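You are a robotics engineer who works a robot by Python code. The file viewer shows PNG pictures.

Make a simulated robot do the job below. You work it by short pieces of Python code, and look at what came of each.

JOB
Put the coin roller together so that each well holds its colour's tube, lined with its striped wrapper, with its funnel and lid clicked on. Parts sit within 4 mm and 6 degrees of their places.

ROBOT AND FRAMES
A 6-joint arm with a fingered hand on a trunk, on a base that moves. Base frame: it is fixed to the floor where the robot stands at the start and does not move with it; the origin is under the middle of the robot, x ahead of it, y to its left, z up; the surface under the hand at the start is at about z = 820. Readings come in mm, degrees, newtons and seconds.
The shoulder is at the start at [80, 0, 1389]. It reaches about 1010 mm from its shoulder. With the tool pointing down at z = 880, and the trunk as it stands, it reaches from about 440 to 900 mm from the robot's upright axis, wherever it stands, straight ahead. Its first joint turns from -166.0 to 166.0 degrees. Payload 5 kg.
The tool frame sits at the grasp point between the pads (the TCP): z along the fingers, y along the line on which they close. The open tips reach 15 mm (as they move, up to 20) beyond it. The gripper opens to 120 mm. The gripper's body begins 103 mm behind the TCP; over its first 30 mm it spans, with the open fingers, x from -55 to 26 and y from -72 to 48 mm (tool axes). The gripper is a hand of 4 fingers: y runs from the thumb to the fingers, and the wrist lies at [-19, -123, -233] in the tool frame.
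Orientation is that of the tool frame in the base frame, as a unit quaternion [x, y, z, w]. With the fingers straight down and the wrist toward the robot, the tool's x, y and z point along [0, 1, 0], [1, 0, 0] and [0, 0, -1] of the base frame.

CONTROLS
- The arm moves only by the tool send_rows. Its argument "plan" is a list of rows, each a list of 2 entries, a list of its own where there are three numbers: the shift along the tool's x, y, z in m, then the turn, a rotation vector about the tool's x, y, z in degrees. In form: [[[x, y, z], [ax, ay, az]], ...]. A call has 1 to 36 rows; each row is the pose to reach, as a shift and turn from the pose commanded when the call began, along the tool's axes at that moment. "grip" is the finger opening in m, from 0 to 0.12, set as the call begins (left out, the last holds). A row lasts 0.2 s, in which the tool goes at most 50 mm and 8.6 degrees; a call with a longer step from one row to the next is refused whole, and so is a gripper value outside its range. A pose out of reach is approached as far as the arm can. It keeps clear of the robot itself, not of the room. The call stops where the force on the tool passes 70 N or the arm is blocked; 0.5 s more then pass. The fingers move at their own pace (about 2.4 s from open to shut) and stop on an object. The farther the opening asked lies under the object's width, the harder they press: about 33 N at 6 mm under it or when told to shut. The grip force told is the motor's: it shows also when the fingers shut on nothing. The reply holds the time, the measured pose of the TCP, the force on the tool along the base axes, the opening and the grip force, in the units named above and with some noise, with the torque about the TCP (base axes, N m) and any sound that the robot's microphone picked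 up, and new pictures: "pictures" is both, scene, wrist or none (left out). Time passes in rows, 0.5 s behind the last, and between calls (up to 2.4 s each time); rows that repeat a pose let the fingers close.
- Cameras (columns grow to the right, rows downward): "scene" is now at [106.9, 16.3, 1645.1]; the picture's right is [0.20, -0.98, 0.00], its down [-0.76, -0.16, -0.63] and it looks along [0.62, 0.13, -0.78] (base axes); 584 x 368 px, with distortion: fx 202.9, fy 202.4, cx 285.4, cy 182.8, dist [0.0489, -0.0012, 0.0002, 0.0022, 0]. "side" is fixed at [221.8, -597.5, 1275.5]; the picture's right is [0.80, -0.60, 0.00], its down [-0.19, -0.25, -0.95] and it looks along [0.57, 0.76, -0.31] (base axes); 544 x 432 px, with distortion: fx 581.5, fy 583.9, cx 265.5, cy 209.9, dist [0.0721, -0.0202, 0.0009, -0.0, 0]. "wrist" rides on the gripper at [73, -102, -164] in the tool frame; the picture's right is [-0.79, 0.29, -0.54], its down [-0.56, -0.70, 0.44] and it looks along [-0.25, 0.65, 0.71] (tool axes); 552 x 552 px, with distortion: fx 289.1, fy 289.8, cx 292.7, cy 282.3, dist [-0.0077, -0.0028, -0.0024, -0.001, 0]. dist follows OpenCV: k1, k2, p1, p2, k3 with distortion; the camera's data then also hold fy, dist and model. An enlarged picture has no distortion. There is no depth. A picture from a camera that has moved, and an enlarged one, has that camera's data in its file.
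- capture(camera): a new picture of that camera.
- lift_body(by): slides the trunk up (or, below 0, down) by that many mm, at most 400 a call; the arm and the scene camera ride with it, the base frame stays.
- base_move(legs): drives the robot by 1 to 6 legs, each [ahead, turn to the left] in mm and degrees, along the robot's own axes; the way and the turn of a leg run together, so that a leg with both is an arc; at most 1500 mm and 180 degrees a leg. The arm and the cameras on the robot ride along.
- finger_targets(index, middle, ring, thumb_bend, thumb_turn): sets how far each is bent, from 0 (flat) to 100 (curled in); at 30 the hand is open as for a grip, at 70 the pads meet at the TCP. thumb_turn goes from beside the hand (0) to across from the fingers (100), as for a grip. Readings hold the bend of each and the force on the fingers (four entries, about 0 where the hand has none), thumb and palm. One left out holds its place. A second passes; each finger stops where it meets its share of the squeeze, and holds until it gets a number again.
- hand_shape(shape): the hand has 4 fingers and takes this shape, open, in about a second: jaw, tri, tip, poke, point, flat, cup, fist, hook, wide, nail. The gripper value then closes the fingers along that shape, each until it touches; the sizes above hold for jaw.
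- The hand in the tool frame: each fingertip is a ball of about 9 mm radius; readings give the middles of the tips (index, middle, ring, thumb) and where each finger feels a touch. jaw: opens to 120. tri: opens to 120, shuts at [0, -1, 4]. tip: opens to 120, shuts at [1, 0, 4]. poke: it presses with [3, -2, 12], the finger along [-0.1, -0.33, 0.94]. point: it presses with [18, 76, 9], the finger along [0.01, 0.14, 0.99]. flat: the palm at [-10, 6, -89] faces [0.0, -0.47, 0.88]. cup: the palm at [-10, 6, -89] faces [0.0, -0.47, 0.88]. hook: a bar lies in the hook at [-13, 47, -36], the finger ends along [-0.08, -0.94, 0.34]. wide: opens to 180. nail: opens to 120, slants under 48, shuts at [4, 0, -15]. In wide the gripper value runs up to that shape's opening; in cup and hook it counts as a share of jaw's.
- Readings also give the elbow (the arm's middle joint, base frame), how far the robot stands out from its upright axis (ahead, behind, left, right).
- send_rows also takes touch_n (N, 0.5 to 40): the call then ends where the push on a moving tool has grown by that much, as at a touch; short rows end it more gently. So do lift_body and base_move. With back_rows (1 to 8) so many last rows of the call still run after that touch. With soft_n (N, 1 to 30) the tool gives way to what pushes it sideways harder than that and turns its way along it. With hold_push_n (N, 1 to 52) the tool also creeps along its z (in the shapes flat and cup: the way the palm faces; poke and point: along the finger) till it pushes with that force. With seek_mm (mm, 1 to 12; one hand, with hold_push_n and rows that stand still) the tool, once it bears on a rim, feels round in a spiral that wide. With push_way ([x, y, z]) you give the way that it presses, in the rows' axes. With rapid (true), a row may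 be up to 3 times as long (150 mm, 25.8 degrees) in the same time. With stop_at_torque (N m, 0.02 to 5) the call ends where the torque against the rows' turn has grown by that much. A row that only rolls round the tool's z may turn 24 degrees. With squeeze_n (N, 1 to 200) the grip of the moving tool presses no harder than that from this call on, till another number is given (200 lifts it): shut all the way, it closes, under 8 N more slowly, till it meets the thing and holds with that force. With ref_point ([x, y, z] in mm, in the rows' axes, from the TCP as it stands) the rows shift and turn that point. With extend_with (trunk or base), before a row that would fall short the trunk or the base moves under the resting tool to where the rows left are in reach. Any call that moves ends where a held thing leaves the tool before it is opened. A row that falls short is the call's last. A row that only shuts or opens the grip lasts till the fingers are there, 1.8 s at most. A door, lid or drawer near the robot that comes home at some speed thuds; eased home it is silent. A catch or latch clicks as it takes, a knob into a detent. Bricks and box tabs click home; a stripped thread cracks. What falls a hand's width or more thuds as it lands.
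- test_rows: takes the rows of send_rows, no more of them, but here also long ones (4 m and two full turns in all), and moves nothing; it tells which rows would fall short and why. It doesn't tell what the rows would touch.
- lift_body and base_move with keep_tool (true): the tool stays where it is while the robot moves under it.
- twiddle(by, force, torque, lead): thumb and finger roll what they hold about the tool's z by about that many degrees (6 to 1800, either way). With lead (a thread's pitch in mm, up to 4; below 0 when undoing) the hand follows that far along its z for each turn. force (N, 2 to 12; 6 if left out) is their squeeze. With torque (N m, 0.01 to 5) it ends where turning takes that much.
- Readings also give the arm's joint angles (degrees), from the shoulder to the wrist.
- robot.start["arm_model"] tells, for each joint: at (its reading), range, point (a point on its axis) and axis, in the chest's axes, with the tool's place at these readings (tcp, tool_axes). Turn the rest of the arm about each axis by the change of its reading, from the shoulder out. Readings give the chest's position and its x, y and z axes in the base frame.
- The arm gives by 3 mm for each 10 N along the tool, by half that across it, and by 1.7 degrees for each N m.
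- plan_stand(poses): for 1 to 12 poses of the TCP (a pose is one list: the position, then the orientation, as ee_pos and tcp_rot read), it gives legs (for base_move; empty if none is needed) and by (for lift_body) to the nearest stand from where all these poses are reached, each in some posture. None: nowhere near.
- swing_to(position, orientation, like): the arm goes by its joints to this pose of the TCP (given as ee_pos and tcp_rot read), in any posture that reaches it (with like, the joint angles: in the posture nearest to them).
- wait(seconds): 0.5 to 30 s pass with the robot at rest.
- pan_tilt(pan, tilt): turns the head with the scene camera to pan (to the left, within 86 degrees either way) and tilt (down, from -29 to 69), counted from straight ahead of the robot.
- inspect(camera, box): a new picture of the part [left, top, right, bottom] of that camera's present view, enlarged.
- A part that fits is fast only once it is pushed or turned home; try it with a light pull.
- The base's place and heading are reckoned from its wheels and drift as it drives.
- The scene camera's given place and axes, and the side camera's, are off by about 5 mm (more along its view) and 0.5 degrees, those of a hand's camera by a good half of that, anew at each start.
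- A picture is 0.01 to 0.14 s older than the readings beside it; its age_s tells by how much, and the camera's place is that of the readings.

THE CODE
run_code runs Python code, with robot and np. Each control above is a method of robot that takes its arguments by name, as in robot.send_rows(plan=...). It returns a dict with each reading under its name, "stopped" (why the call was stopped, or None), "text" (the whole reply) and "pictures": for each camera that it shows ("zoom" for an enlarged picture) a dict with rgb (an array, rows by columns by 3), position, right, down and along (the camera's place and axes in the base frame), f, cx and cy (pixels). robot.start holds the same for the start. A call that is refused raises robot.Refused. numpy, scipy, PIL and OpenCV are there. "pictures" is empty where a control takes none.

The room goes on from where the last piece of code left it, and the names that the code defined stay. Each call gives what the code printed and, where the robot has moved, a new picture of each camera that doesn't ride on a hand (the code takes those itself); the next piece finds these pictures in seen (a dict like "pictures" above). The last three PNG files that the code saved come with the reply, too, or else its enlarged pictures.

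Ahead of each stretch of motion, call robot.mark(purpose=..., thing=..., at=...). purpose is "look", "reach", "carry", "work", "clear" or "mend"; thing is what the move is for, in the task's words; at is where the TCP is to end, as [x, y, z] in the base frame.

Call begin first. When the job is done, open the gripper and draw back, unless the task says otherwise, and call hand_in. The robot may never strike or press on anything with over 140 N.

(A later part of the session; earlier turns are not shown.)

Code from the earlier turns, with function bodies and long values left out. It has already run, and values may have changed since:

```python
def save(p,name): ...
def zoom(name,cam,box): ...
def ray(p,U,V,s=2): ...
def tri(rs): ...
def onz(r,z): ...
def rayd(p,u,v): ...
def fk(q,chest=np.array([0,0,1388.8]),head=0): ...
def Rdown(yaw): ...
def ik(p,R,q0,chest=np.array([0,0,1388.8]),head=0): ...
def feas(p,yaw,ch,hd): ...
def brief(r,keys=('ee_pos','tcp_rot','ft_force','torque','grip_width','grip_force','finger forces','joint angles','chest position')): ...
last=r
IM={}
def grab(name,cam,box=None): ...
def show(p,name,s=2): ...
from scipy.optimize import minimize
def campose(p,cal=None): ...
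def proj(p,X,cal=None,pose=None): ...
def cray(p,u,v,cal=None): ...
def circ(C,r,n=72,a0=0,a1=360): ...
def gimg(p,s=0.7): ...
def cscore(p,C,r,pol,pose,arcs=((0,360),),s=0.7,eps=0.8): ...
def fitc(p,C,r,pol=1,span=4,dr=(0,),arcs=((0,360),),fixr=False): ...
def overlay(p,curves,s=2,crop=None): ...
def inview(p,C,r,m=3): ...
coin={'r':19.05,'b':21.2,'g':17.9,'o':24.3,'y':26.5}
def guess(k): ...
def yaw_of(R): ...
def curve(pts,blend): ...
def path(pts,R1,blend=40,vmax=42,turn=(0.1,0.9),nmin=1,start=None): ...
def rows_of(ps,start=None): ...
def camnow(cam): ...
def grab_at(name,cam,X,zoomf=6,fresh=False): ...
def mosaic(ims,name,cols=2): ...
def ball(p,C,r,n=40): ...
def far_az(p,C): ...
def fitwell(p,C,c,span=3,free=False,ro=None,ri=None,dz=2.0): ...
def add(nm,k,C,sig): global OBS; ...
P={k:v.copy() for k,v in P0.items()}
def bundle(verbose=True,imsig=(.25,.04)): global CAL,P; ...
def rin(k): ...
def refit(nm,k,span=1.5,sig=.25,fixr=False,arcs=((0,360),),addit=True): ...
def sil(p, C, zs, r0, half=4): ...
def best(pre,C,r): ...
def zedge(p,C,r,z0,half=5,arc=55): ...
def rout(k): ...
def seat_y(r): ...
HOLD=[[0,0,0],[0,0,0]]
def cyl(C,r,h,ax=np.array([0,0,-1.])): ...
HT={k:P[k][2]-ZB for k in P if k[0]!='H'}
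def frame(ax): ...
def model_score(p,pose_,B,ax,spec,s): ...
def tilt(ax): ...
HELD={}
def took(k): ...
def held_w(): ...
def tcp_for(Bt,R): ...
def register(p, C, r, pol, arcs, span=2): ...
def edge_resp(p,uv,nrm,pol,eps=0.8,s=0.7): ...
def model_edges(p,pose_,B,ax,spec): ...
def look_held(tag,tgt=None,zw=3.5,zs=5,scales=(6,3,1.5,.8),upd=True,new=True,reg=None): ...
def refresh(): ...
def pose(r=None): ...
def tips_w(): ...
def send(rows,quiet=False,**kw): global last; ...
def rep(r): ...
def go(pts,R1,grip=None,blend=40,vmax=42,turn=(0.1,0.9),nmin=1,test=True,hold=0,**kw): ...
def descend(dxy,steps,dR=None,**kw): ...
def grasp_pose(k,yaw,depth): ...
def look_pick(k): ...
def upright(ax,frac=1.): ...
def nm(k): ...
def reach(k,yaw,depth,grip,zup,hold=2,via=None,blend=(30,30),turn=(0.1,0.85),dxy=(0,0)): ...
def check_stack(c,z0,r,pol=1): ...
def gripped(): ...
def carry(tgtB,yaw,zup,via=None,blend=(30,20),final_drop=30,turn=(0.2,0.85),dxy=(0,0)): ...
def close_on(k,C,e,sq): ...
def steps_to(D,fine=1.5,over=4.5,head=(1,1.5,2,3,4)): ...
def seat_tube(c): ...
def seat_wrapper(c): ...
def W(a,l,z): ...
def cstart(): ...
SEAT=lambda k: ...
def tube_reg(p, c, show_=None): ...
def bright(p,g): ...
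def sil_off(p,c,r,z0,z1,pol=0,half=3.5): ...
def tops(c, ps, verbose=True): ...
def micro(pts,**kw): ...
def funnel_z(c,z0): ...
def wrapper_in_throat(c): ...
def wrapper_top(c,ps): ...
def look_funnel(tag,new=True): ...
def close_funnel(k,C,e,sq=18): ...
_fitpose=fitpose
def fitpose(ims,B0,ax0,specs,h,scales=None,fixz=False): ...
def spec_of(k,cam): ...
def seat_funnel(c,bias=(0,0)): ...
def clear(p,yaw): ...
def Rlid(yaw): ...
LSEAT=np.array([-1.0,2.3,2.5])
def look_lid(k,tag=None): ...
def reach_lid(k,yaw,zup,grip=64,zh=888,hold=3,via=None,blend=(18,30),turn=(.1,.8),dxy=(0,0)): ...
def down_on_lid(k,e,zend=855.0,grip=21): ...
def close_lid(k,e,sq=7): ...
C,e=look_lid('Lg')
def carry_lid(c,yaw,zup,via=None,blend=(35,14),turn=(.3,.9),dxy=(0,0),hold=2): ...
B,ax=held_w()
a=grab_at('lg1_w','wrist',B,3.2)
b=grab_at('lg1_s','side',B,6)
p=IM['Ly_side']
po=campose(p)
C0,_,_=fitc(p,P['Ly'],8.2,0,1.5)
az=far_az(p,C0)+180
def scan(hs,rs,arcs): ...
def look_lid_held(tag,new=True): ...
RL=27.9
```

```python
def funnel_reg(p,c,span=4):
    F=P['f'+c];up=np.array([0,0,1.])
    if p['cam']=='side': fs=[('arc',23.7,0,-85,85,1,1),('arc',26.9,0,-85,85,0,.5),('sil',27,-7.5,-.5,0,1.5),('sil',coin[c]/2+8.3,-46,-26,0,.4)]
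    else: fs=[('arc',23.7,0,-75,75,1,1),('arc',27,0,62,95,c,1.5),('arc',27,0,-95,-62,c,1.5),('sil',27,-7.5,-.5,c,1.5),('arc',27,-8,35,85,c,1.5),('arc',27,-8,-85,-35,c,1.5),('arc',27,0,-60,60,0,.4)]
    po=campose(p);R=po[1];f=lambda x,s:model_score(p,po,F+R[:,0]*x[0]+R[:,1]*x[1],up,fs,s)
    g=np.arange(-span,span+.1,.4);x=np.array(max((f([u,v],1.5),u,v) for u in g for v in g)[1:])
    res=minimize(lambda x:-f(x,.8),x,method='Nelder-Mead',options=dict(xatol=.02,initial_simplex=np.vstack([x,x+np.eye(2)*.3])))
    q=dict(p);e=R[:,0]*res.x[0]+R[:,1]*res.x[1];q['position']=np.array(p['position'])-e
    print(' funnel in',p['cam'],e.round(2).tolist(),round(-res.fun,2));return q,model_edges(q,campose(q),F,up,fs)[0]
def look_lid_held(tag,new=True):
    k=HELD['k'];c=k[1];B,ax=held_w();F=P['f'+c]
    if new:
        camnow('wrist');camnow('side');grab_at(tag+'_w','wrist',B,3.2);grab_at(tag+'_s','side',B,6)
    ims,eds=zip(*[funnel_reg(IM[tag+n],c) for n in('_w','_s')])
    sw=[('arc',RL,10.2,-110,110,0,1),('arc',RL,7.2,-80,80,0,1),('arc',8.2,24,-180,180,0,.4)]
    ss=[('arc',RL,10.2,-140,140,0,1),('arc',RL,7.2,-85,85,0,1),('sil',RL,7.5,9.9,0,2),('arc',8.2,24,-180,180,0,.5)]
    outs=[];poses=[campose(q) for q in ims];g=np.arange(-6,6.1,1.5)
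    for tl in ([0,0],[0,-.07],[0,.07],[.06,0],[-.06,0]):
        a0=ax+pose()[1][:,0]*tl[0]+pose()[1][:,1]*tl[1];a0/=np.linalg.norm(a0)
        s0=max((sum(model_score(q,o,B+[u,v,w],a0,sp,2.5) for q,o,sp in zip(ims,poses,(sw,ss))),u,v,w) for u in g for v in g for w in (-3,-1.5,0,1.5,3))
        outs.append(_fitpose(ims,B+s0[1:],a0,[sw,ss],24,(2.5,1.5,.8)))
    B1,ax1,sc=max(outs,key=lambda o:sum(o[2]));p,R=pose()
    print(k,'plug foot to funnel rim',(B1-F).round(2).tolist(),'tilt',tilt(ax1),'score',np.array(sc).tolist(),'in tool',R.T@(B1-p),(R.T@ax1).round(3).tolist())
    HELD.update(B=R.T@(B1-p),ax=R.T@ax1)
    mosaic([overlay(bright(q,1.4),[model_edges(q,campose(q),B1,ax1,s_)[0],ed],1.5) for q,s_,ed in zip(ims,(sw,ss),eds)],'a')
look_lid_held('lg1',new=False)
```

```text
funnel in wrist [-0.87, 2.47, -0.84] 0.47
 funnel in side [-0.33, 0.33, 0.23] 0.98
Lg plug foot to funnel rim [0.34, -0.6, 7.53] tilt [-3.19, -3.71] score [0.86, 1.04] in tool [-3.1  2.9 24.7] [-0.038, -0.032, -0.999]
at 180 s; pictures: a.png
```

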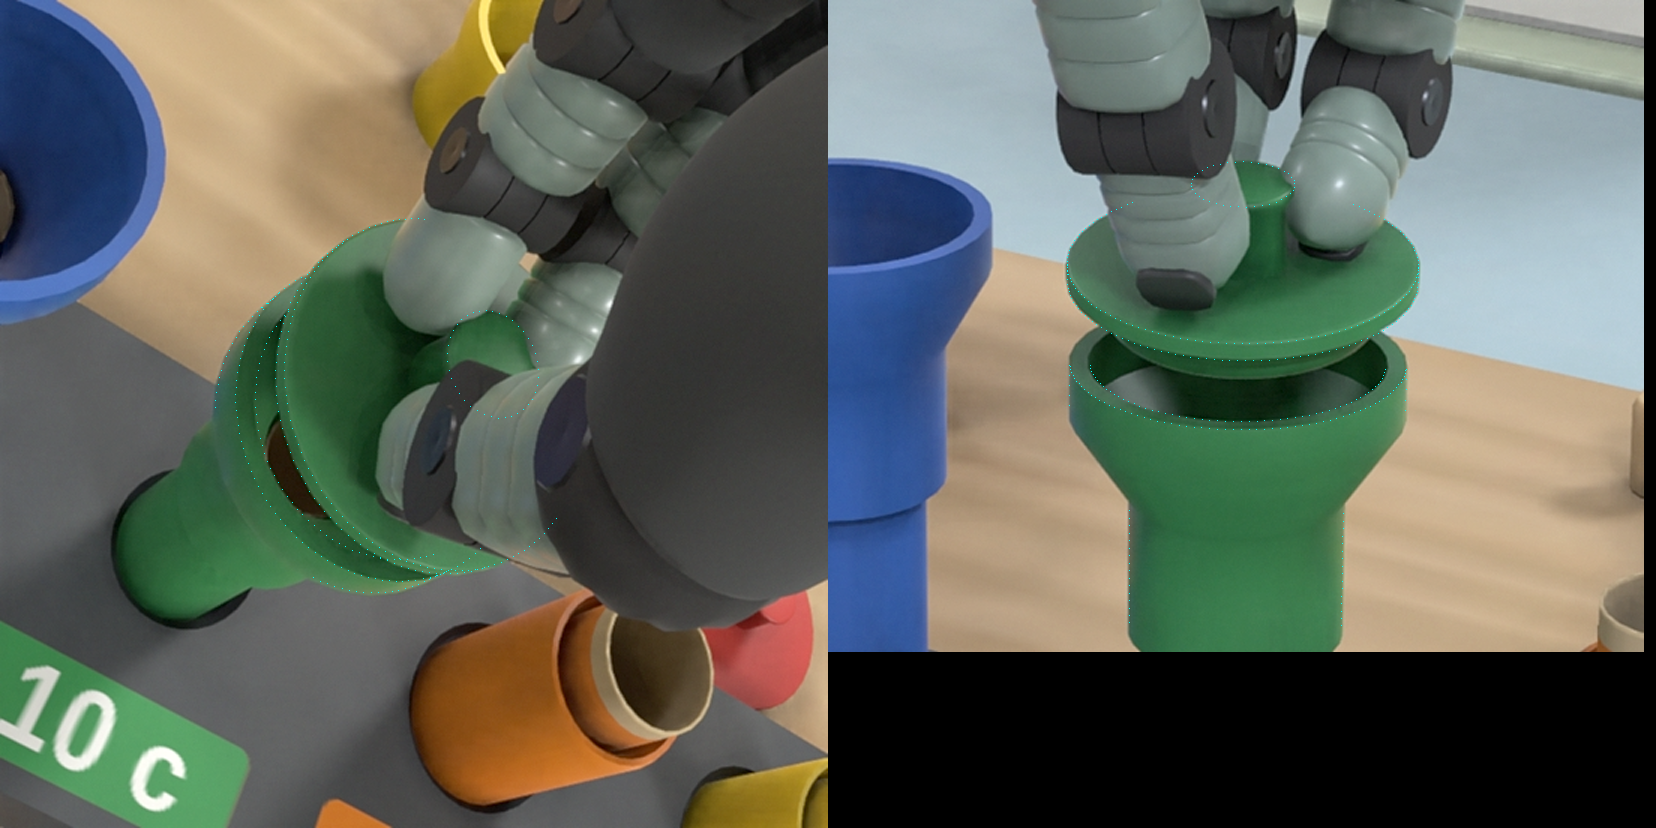

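```python
def lid_z(c):
    camnow('side');F=P['f'+c];p=grab_at('chk','side',F+[0,0,-5],6);po=campose(p);up=np.array([0,0,1.])
    d=(F-po[0])*[1,1,0];d/=np.linalg.norm(d);l=np.array([-d[1],d[0],0])
    sp=[('arc',RL,3,-140,140,0,1),('arc',RL,0,-85,85,0,1),('sil',RL,.3,2.7,0,2),('arc',8.2,16.8,-180,180,0,.5)]
    def un(x):
        ax=up+l*x[2]+d*x[3];return F+l*x[0]+up*x[1],ax/np.linalg.norm(ax)
    x=np.array(max((model_score(p,po,F+l*u+up*v,up,sp,1.5),u,v) for u in np.arange(-3,3.1,.5) for v in np.arange(-3,8.1,.5))[1:]+(0,0))
    res=minimize(lambda x:-model_score(p,po,*un(x),sp,.8),x,method='Nelder-Mead',options=dict(xatol=.005,initial_simplex=np.vstack([x,x+np.diag([.3,.3,.02,.02])])));x=res.x
    print(c,'lid underside over nominal rim',round(x[1],1),'side',round(x[0],1),'tilt',np.degrees(x[2:]).round(1).tolist(),'score',round(-res.fun,2))
    return x[1],overlay(bright(p,1.3),[model_edges(p,po,*un(x),sp)[0]],1.5)
def seat_lid(c,tn=6):
    B,ax=held_w();F=P['f'+c];d=(F-B)[:2];D=B[2]-F[2]
    head=[.5,1,1.5,2];rest=D+7-sum(head);n=int(np.ceil(rest/1.6))
    robot.mark(purpose='work',thing=nm('L'+c),at=(pose()[0]-[0,0,D+7]).round().tolist())
    r=descend(d,head+[rest/n]*n+[1.2]*6,dR=upright(ax),nlat=3,touch_n=tn)
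    dz,im=lid_z(c);mosaic([im,overlay(bright(grab_at('x','wrist',F,3.5,fresh=True),1.4),[],1.2)],'a');return r,dz
r,dz=seat_lid('g')
```

```text
t=183.4 stop=stopped in row 13: the force on the tool changed by as much  p=[705.3   4.5 970.7] (read [707.0, 5.2, 972.0]) yaw=21.8 tilt=[-0.91, -2.68] F=[0.2, 0.5, 0.9] w=6.3 ff=[5.0, 4.4, 0.0, 0.0, 8.2, 0.1] {}
g lid underside over nominal rim 1.3 side 0.0 tilt [0.1, 0.7] score 1.13
at 183 s; pictures: scene, side, a.png
```

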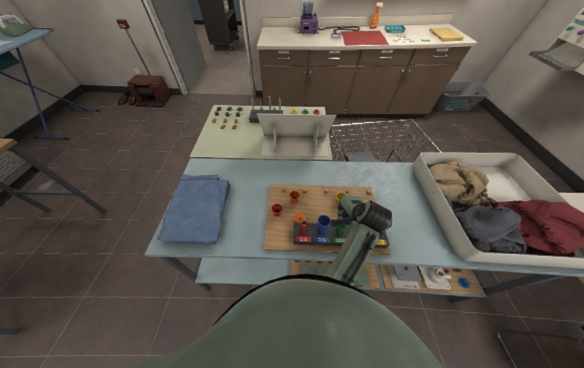

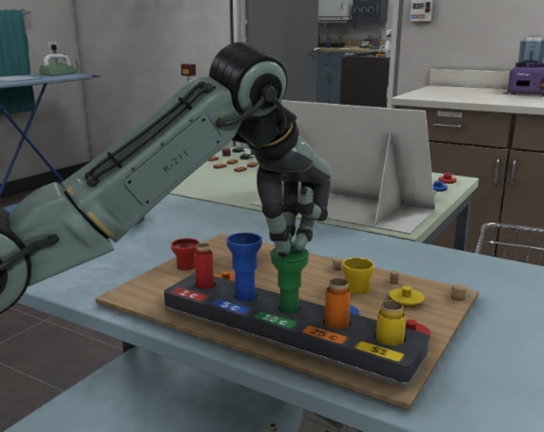

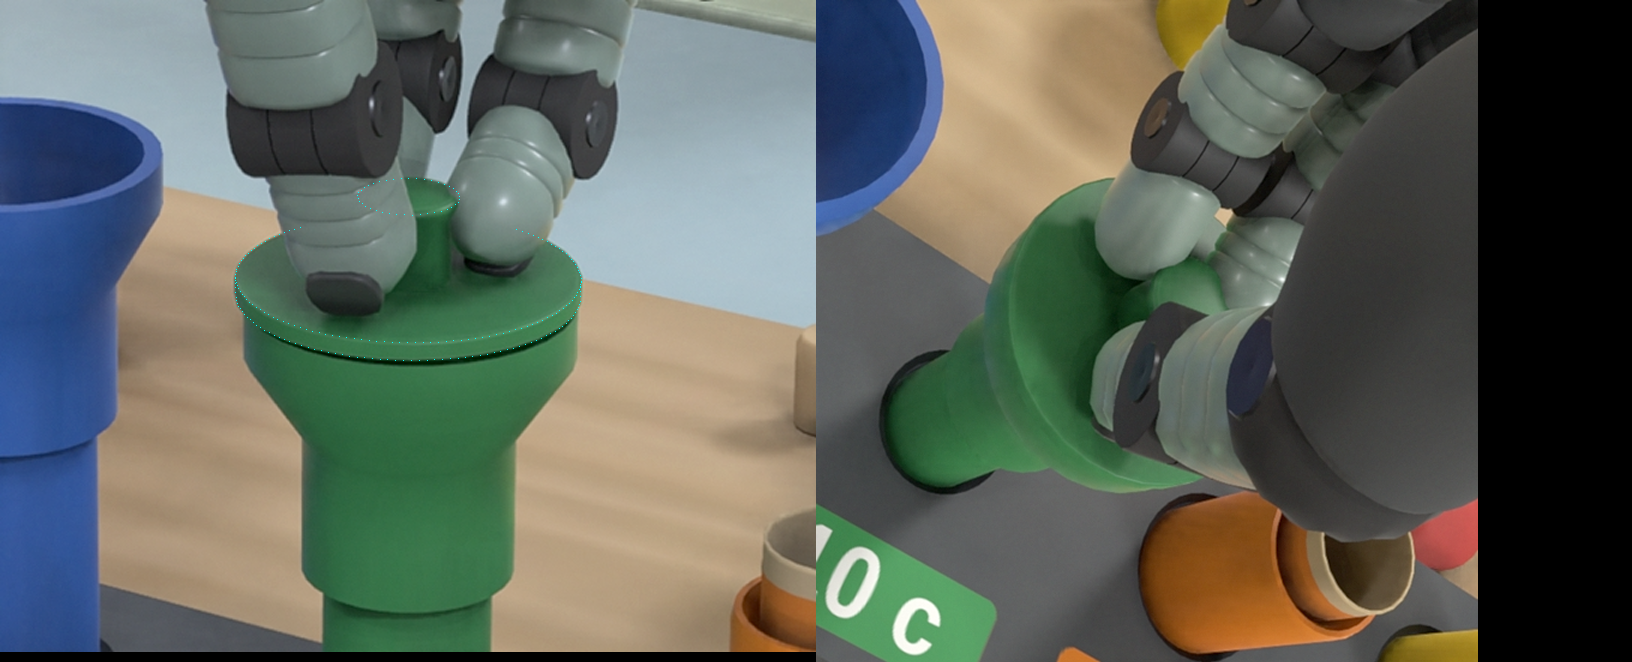

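```python
r=micro([[0,0,-1.0*i] for i in range(1,12)],touch_n=14)
print(last.get('touch'))
dz,im=lid_z('g');mosaic([im],'a',1)
```

```text
t=185.9 stop=stopped in row 10: the force on the tool changed by as much  p=[706.4   5.3 968.9] (read [707.1, 5.4, 969.8]) yaw=21.8 tilt=[-0.85, -2.69] F=[0.4, -0.5, 2.7] w=6.2 ff=[7.6, 5.8, 0.0, 0.0, 9.0, 0.1] {'heard': 'snap'}
[[10.3, 9.8, 8.7], [-7.4, 7.9, 2.3], None, [0.2, -8.3, 4.1]]
g lid underside over nominal rim 0.2 side -0.2 tilt [0.1, 0.9] score 0.8
at 186 s; pictures: scene, side, a.png
```

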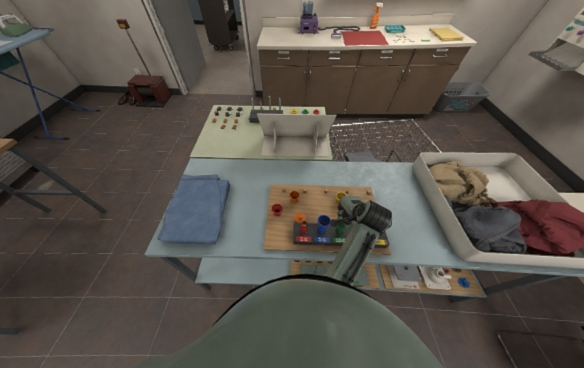

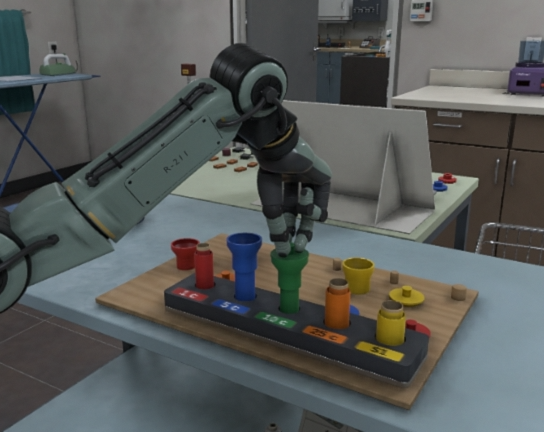

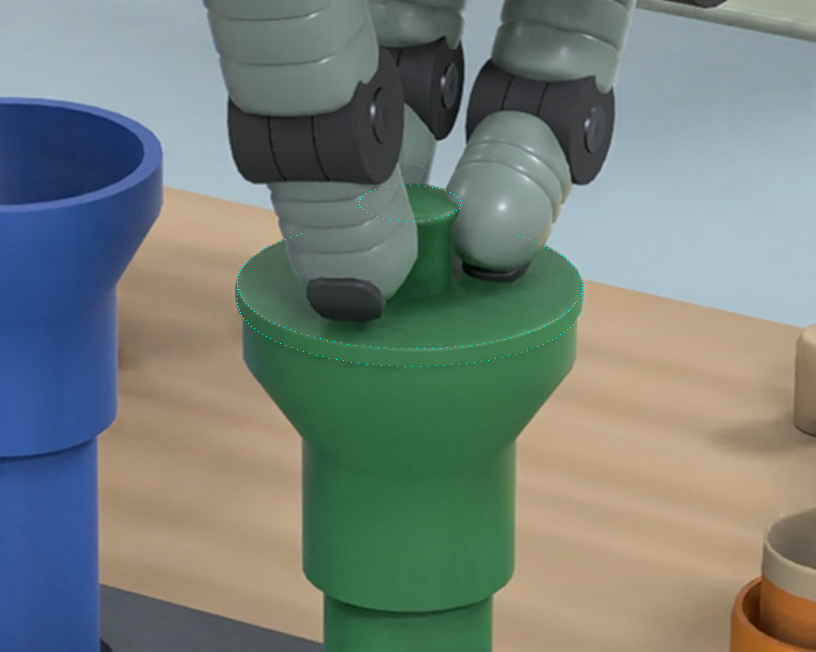

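```python
def pull_check(c):
    f0=funnel_z(c,P['f'+c][2])[0]
    micro([[0,0,1.3*i] for i in range(1,5)],touch_n=4,quiet=True)
    f1=funnel_z(c,P['f'+c][2]+2.5)[0];dz,_=lid_z(c)
    print('funnel rose',round(f1-f0,1),'lid rose to',round(dz,1),'F',last['ft_force'])
    micro([[0,0,-1.3*i] for i in range(1,7)],touch_n=3)
    f2=funnel_z(c,P['f'+c][2])[0];dz,im=lid_z(c);mosaic([im],'b',1)
    return f1-f0,f2-f0,dz
print(pull_check('g'))
```

```text
g funnel foot z 904.1 ( -9.5 from tube top ) rim z 953.1 side offset -0.3
g funnel foot z 908.4 ( -5.2 from tube top ) rim z 957.6 side offset -0.35
g lid underside over nominal rim 4.4 side -0.4 tilt [0.1, 1.3] score 0.83
funnel rose 4.3 lid rose to 4.4 F [-1.1, 0.7, -0.5]
t=188.8 stop=stopped in row 6: the force on the tool changed by as much a p=[705.8   6.  968.5] (read [707.0, 5.5, 968.3]) yaw=21.8 tilt=[-0.83, -2.69] F=[-0.3, 0.7, 0.8] w=6.1 ff=[6.3, 6.0, 0.1, 0.1, 8.1, 0.0] {}
g funnel foot z 904.3 ( -9.3 from tube top ) rim z 953.4 side offset 0.05
g lid underside over nominal rim 0.4 side 0.2 tilt [0.3, 1.0] score 0.8
(np.float64(4.300000000000409), np.float64(0.20000000000004547), np.float64(0.39981839012948467))
at 189 s; pictures: scene, side, b.png
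```

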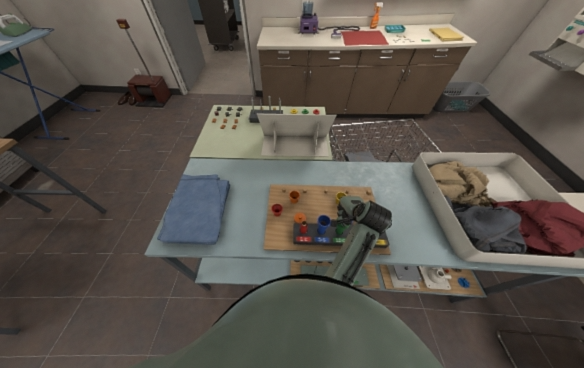

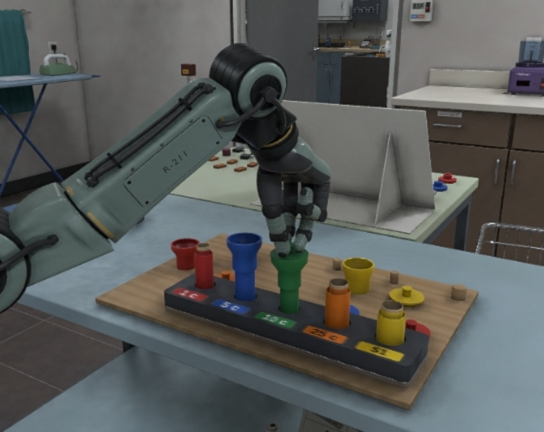

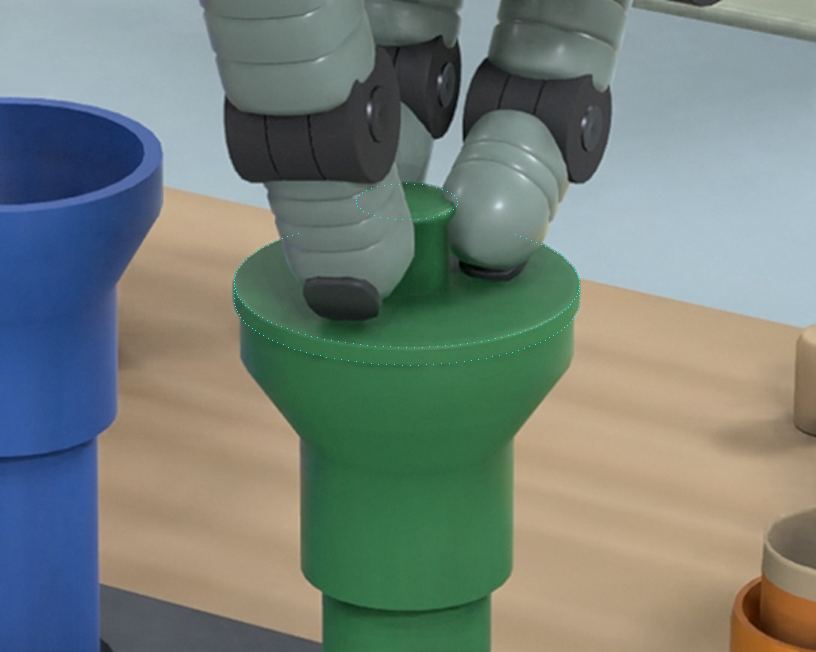

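```python
C,e=reach_lid('Lb',81,(1002,990),grip=28,zh=885,hold=2,blend=(16,25),turn=(.1,.68),dxy=(-1.5,1))
print(last.get('touch'))
a=grab_at('x','side',pose()[0]+[0,0,60],3,fresh=True);b=grab_at('y','scene',pose()[0]+[0,0,30],6,fresh=True);mosaic([overlay(a,[],1.4),overlay(b,[],1.4)],'b')
```

```text
t=194.8 stop= p=[796.2 -19.1 885.3] (read [794.6, -18.8, 885.8]) yaw=80.9 tilt=[0.19, 2.37] F=[0.7, -1.4, -0.4] w=28.3 ff=[0.0, 0.1, 0.0, 0.0, 0.0, 0.0] {}
Lb seen at [799.4 -14.9 854.3] vs map [1.1 2.4] score 0.49 hand should shift [1.8 2. ] tips over knob top [27.1 26.7 26.8]
None
at 195 s; pictures: scene, side, a.png, b.png
```

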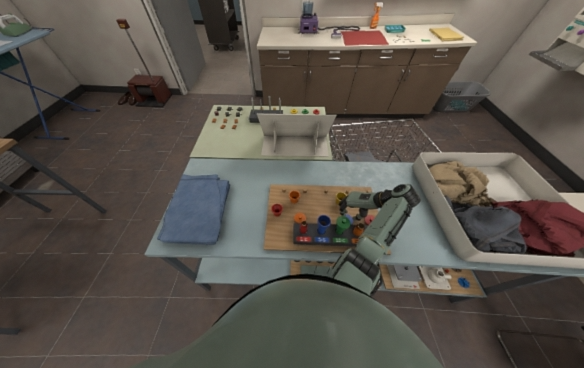

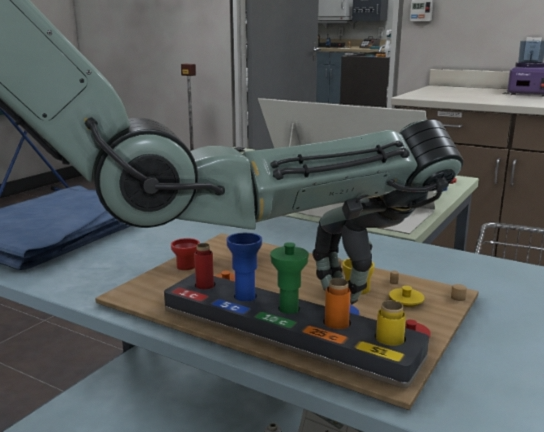

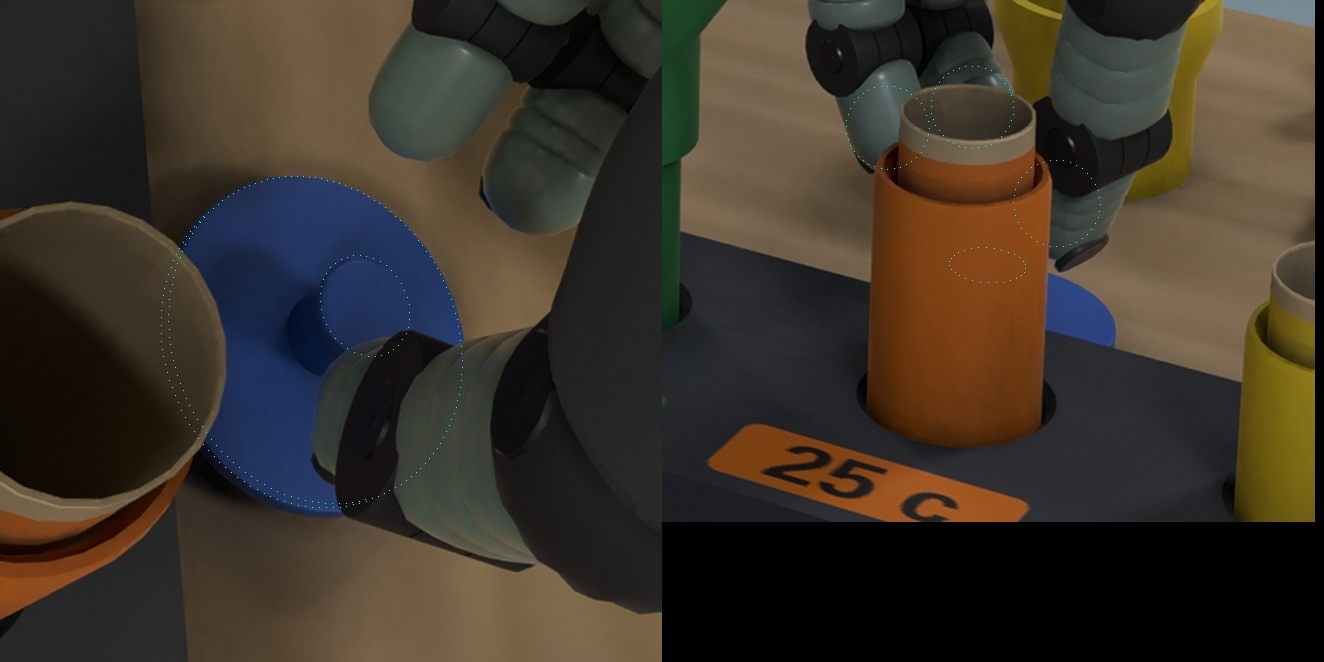

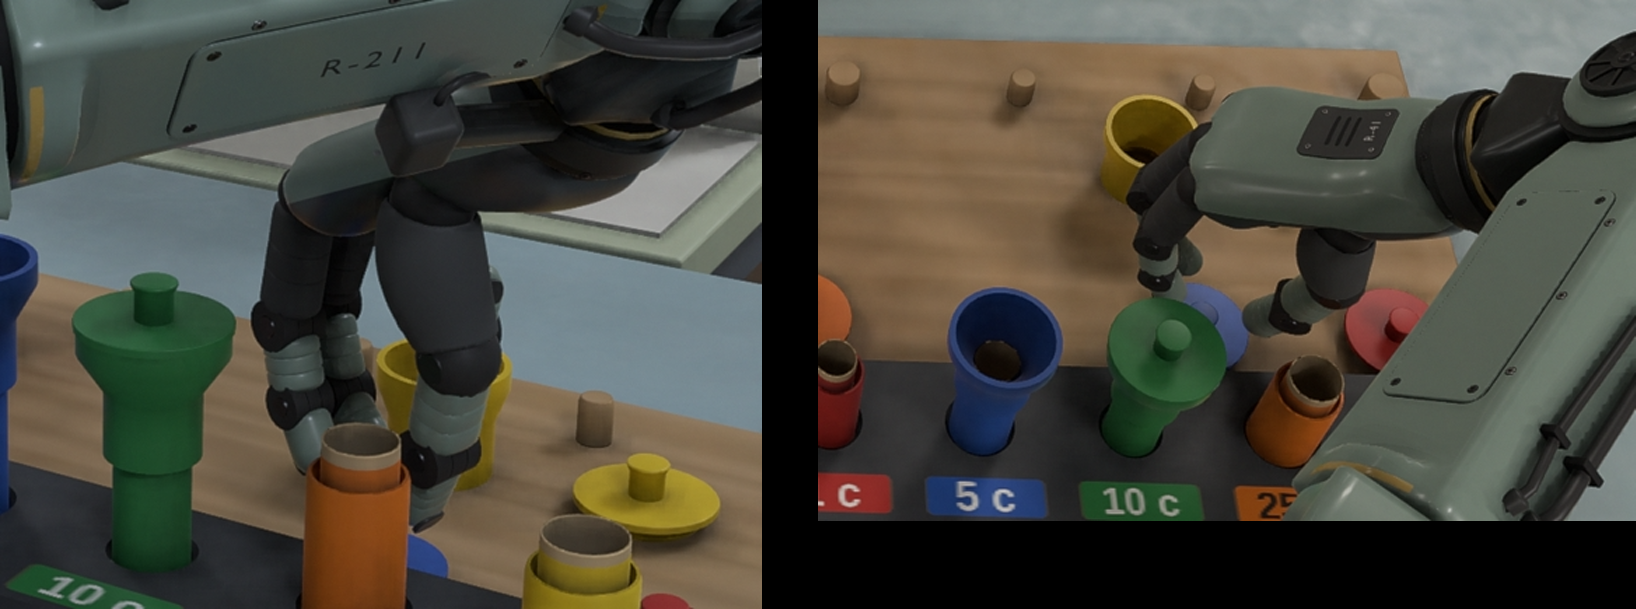

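```python
def look_lid(k,tag=None):
    camnow('side');a=grab_at('pk'+k+'_w','wrist',P[k]-[0,0,8],4.2);b=grab_at('pk'+k+'_s','side',P[k],6)
    po=campose(a);sp=[('arc',RL,10.2,-180,180,0,1),('arc',RL,7.2,-75,75,0,.5),('arc',8.2,24,-180,180,0,1)];B0=P[k]-[0,0,24];up=np.array([0,0,1.])
    g=np.arange(-6,6.1,.75);x=np.array(max((model_score(a,po,B0+[u,v,0],up,sp,2.),u,v) for u in g for v in g)[1:])
    res=minimize(lambda x:-model_score(a,po,B0+[x[0],x[1],0],up,sp,.8),x,method='Nelder-Mead',options=dict(xatol=.02,initial_simplex=np.vstack([x,x+np.eye(2)*.4])))
    C=P[k]+[*res.x,0];p,R=pose();e=C-(p+R@LSEAT+[0,0,0]);e[2]=0
    print(k,'seen at',C,'vs map',res.x,'score',round(-res.fun,2),'hand should shift',e[:2],'tips over knob top',tips_w()[[0,1,3],2]-P[k][2])
    mosaic([overlay(a,[model_edges(a,po,C-[0,0,24],up,sp)[0]],1.2),overlay(b,[circ(P[k],8.2,30)]+[ball(b,t,9) for t in tips_w()],1.2)],'a')
    return C,e
LSEAT=np.array([-1.0,1.5,2.5])
C,e=look_lid('Lb')
C,e=down_on_lid('Lb',e,grip=19)
assert np.linalg.norm(e)<3.5
close_lid('Lb',e,8)
C,e=look_lid('Lb')
```

```text
Lb seen at [799.5 -15.8 854.3] vs map [1.2 1.6] score 0.61 hand should shift [2.1 2. ] tips over knob top [27.1 26.7 26.8]
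t=197.4 stop=stopped in row 10: the force on the tool changed by as much  p=[797.6 -15.4 856.7] (read [799.6, -18.0, 857.7]) yaw=80.8 tilt=[0.1, 2.26] F=[0.0, 0.6, 0.9] w=18.2 ff=[0.0, 0.0, 0.0, 0.0, 0.7, 0.0] {}
 touch [None, None, None, [4.2, -23.8, 16.0]] tips [[11.5, 17.9, 4.3], [-11.1, 18.1, 4.1], [-33.3, -8.0, -65.3], [0.2, -20.2, 4.3]]
Lb seen at [796.6 -14.5 854.3] vs map [-1.7  2.8] score 0.42 hand should shift [-2.2 -0.5] tips over knob top [-1.2 -1.1 -2.7]
t=199.0 stop= p=[794.4 -16.4 857.7] (read [796.1, -17.4, 858.3]) yaw=80.8 tilt=[0.15, 2.39] F=[0.2, 0.4, 0.3] w=8.4 ff=[3.9, 3.8, 0.1, 0.0, 7.1, 0.0] {'mean force': [-0.06, 0.15, 0.24]}
 tips [[11.0, 12.5, 4.2], [-11.3, 14.2, 2.9], [-33.2, -6.6, -73.7], [-0.5, -11.9, 2.5]] touch [[6.2, 8.9, 3.1], [-6.3, 9.8, 3.5], None, [1.6, -6.4, 3.2]] 7.7
Lb seen at [796.8 -12.3 854.3] vs map [-1.4  5.1] score 0.35 hand should shift [1.2 2.7] tips over knob top [-0.3  1.   0.4]
at 199 s; pictures: scene, side, a.png
```

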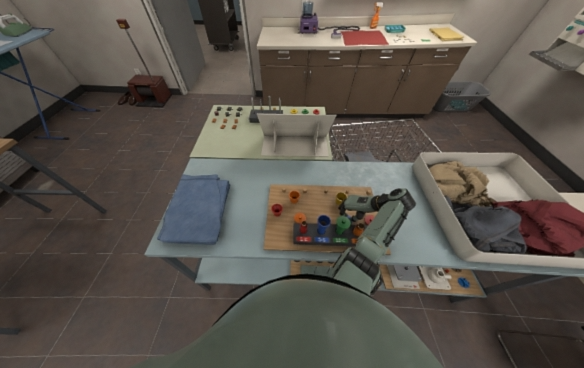

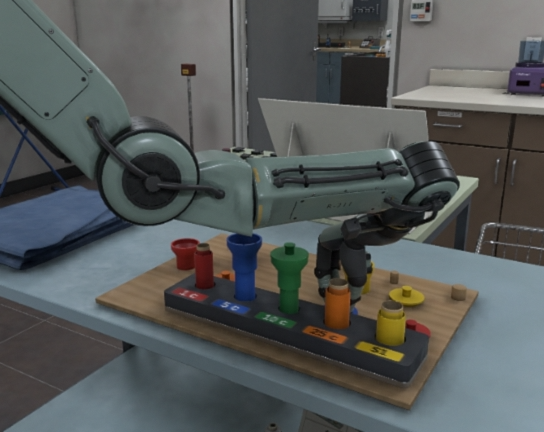

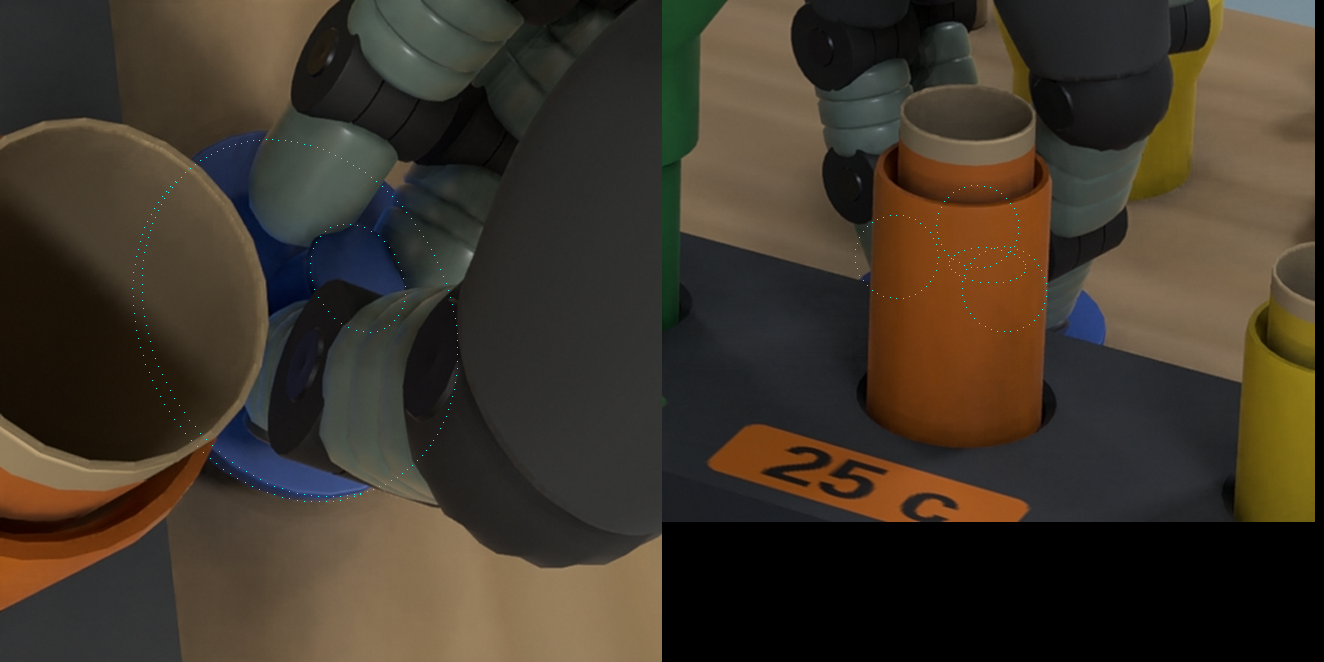

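```python
def carry_lid(c,yaw,zup,via=None,blend=(35,14),turn=(.3,.9),dxy=(0,0),hold=0):
    R=Rdown(yaw);p,_=pose();HELD.update(B=np.array([-3.,2.8,25]),ax=np.array([-.01,-.02,-1.]));t=P['f'+c]+[0,0,6]-R@HELD['B'];t[:2]+=dxy
    robot.mark(purpose='carry',thing=nm('L'+c),at=(t-[0,0,13]).round().tolist());zb=HELD['B'][2]
    pts=[[p[0],p[1],zup[0]+zb]]+([] if via is None else [[v[0],v[1],v[2]+zb] for v in via])+[[t[0],t[1],zup[1]+zb],t]
    return go(pts,R,blend=[blend[0]]+[50]*(len(pts)-3)+[blend[1]],turn=turn,hold=hold)
carry_lid('b',21.7,(972,983),via=[W(75,70,982)],turn=(.35,.92));print(last.get('touch'))
look_lid_held('lb1')
```

```text
t=203.3 stop= p=[675.1  75.7 991.7] (read [675.5, 76.0, 993.0]) yaw=22.0 tilt=[-0.17, 0.08] F=[-0.9, -0.4, -0.3] w=9.0 ff=[3.2, 3.4, 0.0, 0.0, 6.0, 0.0] {}
[[6.0, 8.5, 2.3], [-6.0, 8.0, 1.9], None, [0.2, -4.7, 3.1]]
 funnel in wrist [-0.93, -0.72, -0.92] 0.55
 funnel in side [-0.17, 0.19, 0.17] 1.25
Lb plug foot to funnel rim [0.2, 2.46, 6.01] tilt [-1.84, -2.18] score [0.88, 1.02] in tool [-0.2  5.7 24.7] [-0.021, -0.046, -0.999]
at 203 s; pictures: scene, side, a.png
```

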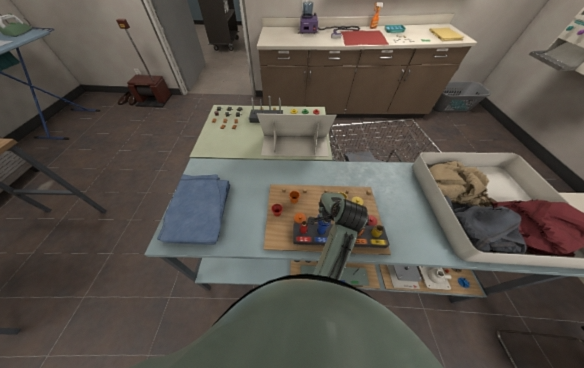

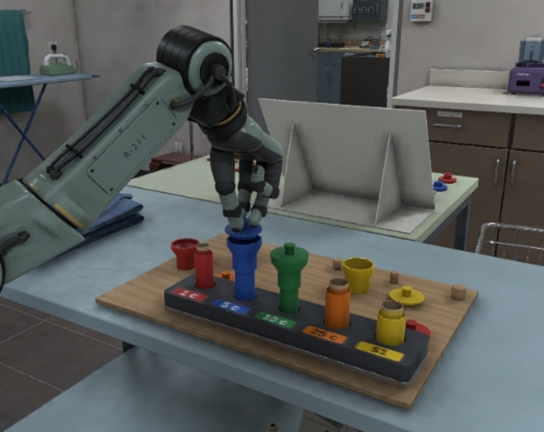

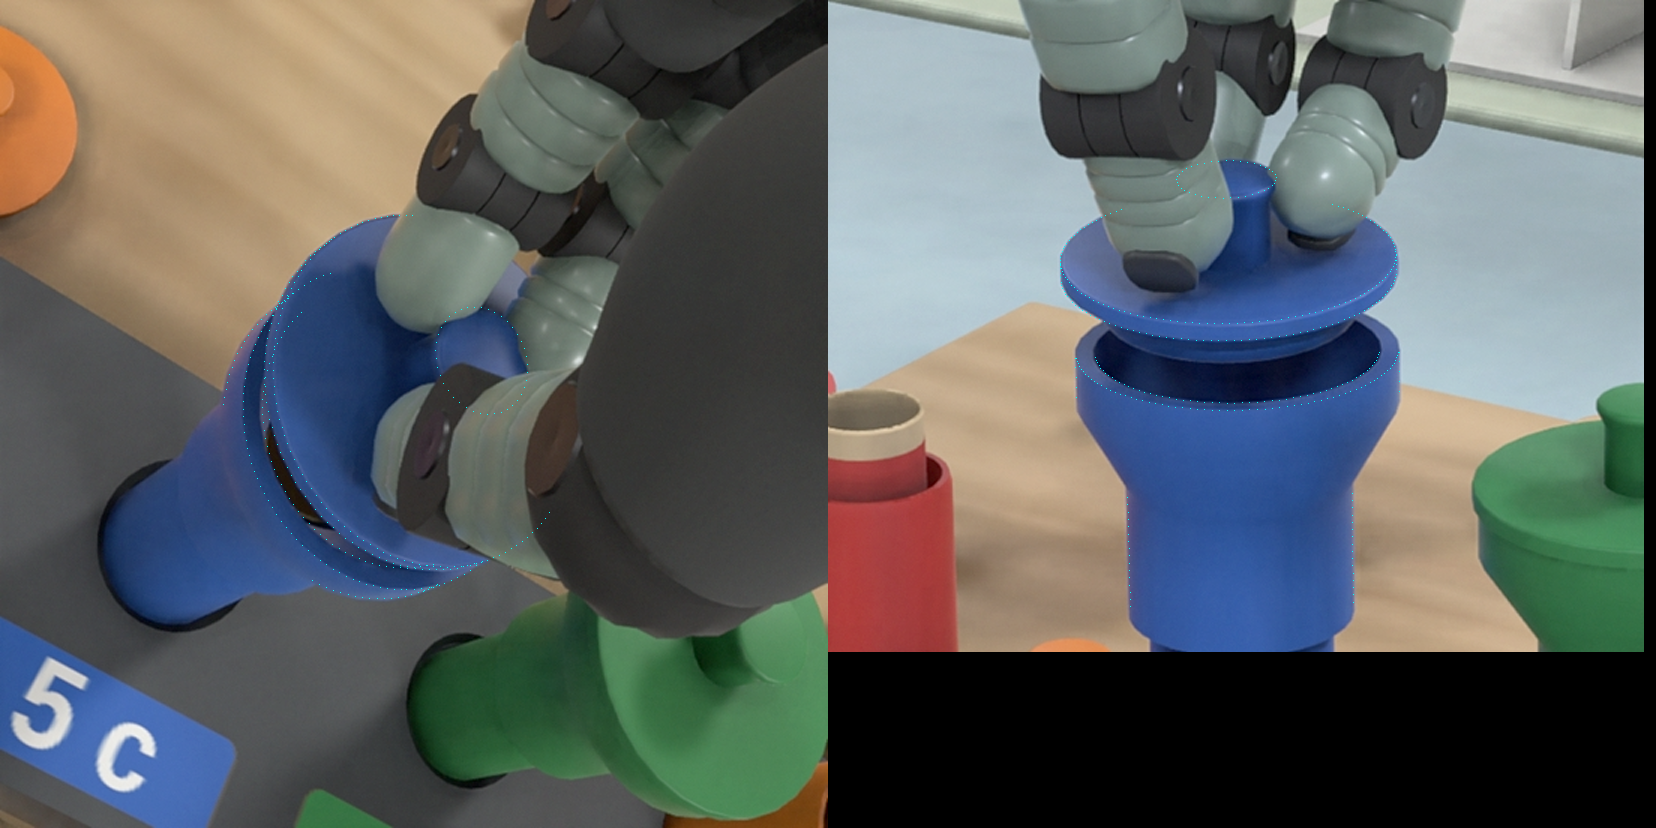

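```python
def seat_lid(c,tn=14):
    B,ax=held_w();F=P['f'+c];d=(F-B)[:2];D=B[2]-F[2]
    head=[.5,.8,1.2,1.6];rest=D+7-sum(head);n=int(np.ceil(rest/1.8))
    robot.mark(purpose='work',thing=nm('L'+c),at=(pose()[0]-[0,0,D+7]).round().tolist())
    r=descend(d,head+[rest/n]*n+[1.3]*10,dR=upright(ax),nlat=3,touch_n=tn)
    dz,im=lid_z(c);mosaic([im,overlay(bright(grab_at('x','wrist',F,3.5,fresh=True),1.4),[],1.2)],'a');return r,dz
r,dz=seat_lid('b')
```

```text
t=207.2 stop=stopped in row 17: the force on the tool changed by as much  p=[677.6  74.5 978.9] (read [676.5, 76.3, 978.5]) yaw=21.5 tilt=[-1.4, -2.09] F=[-0.3, 0.2, 2.8] w=9.9 ff=[6.1, 3.6, 0.1, 0.0, 6.5, 0.1] {'heard': 'snap'}
b lid underside over nominal rim 0.5 side -1.7 tilt [-0.5, 0.7] score 0.82
at 207 s; pictures: scene, side, a.png
```

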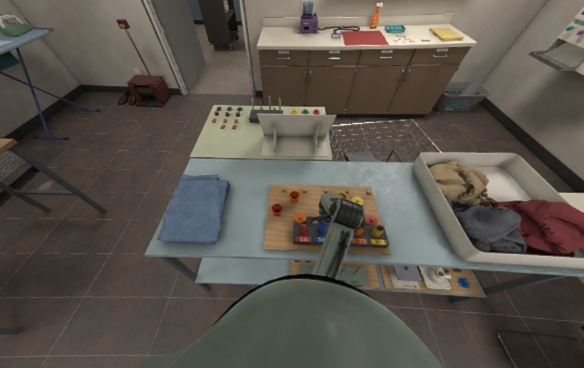

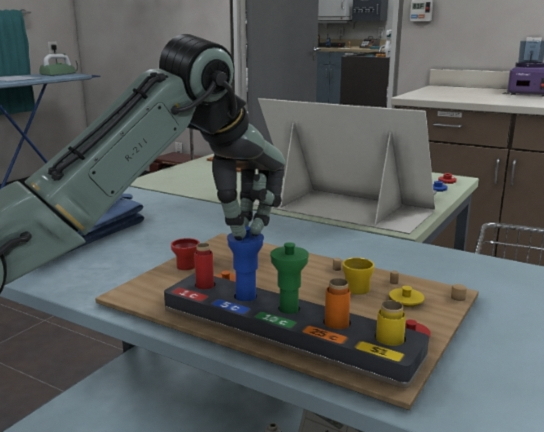

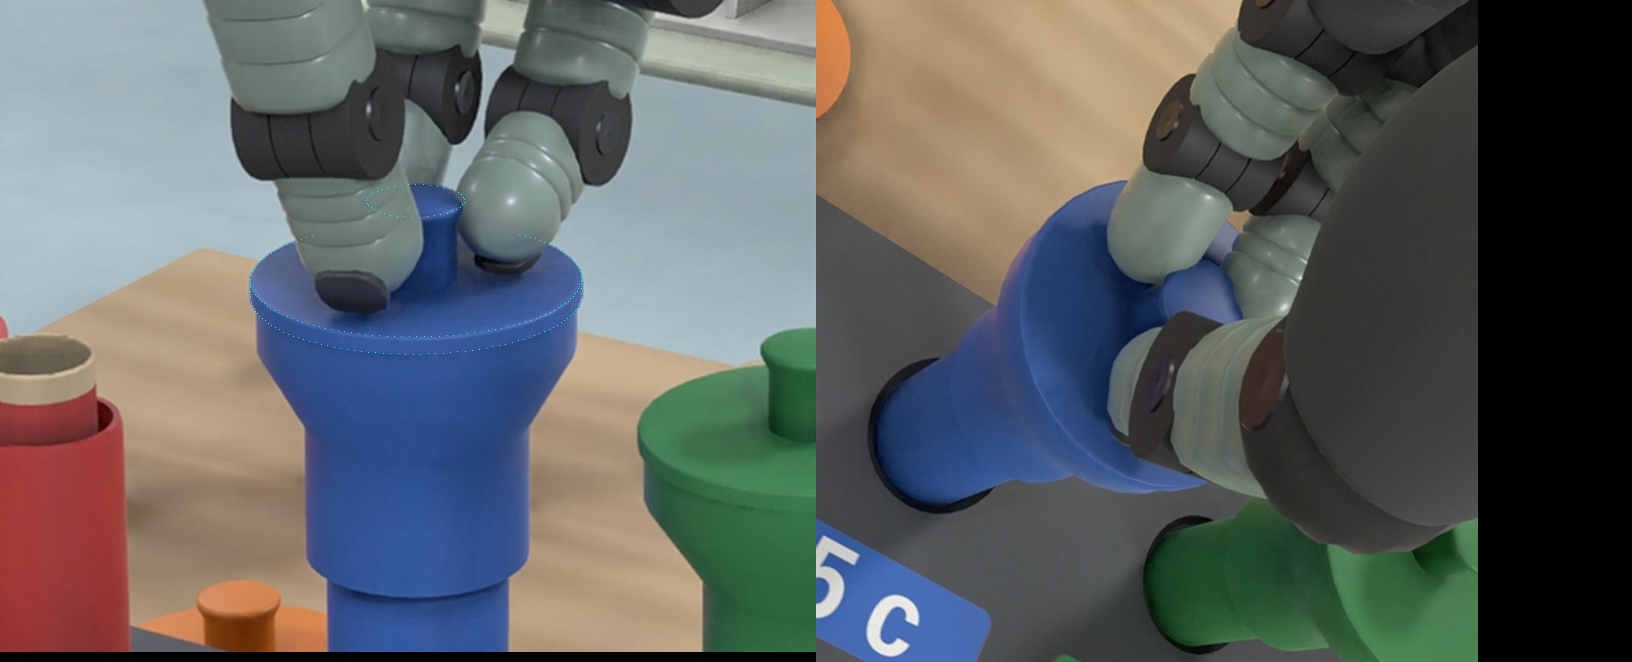

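```python
res=pull_check('b');print(res)
assert res[0]>2 and abs(res[1])<.8
camnow('side');wrapper_top('o',[IM['fb_in'],grab_at('x','side',P['to']-[0,0,18],6)])
C,e=reach('Fo',21.7,4.3,67,(1015,985),hold=2,dxy=(-.5,0),blend=(16,40))
print(last.get('touch'));mosaic([lid_z('b')[1],lid_z('g')[1]],'b')
```

```text
b funnel foot z 914.1 ( -9.0 from tube top ) rim z 966.9 side offset -1.25
b funnel foot z 917.0 ( -6.1 from tube top ) rim z 969.4 side offset -1.1
b lid underside over nominal rim 3.5 side -1.6 tilt [-0.4, 0.2] score 0.81
funnel rose 2.9 lid rose to 3.5 F [-0.4, -0.3, -0.5]
t=210.0 stop=stopped in row 6: the force on the tool changed by as much a p=[677.5  75.3 977.9] (read [676.5, 75.0, 978.9]) yaw=21.5 tilt=[-1.9, -2.21] F=[0.0, 0.7, 1.5] w=9.8 ff=[5.6, 3.8, 0.0, 0.1, 6.0, 0.1] {}
b funnel foot z 913.9 ( -9.2 from tube top ) rim z 966.9 side offset -1.0
b lid underside over nominal rim 0.3 side -1.5 tilt [-0.4, 0.6] score 0.82
(np.float64(2.900000000000091), np.float64(-0.20000000000004547), np.float64(0.26111523514423474))
  wrapper in scene [0.74, -0.41] 1.99 reg [0.49, -0.44, 0.35]
  wrapper in side [0.68, 0.35] 1.44 reg [0.06, 0.01, 0.09]
o wrapper top [0.28, -0.25, 13.05] [0.17, 0.17]
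t=214.4 stop= p=[802.8 256.3 880.6] (read [803.3, 255.4, 879.0]) yaw=21.8 tilt=[-0.11, 0.0] F=[0.1, -0.7, -0.1] w=67.3 ff=[0.1, 0.1, 0.0, 0.1, 0.1, 0.0] {}
Fo seen at [806.4 255.1 877.9] vs map [1.5 0.8] score 0.74 hand should shift [ 2.6 -0.2] tip depth [2.9 2.4 0.1]
None
b lid underside over nominal rim 0.3 side 0.2 tilt [-0.4, -0.2] score 0.83
g lid underside over nominal rim -0.1 side 0.1 tilt [-0.2, -0.1] score 0.9
at 214 s; pictures: scene, side, a.png, b.png
```

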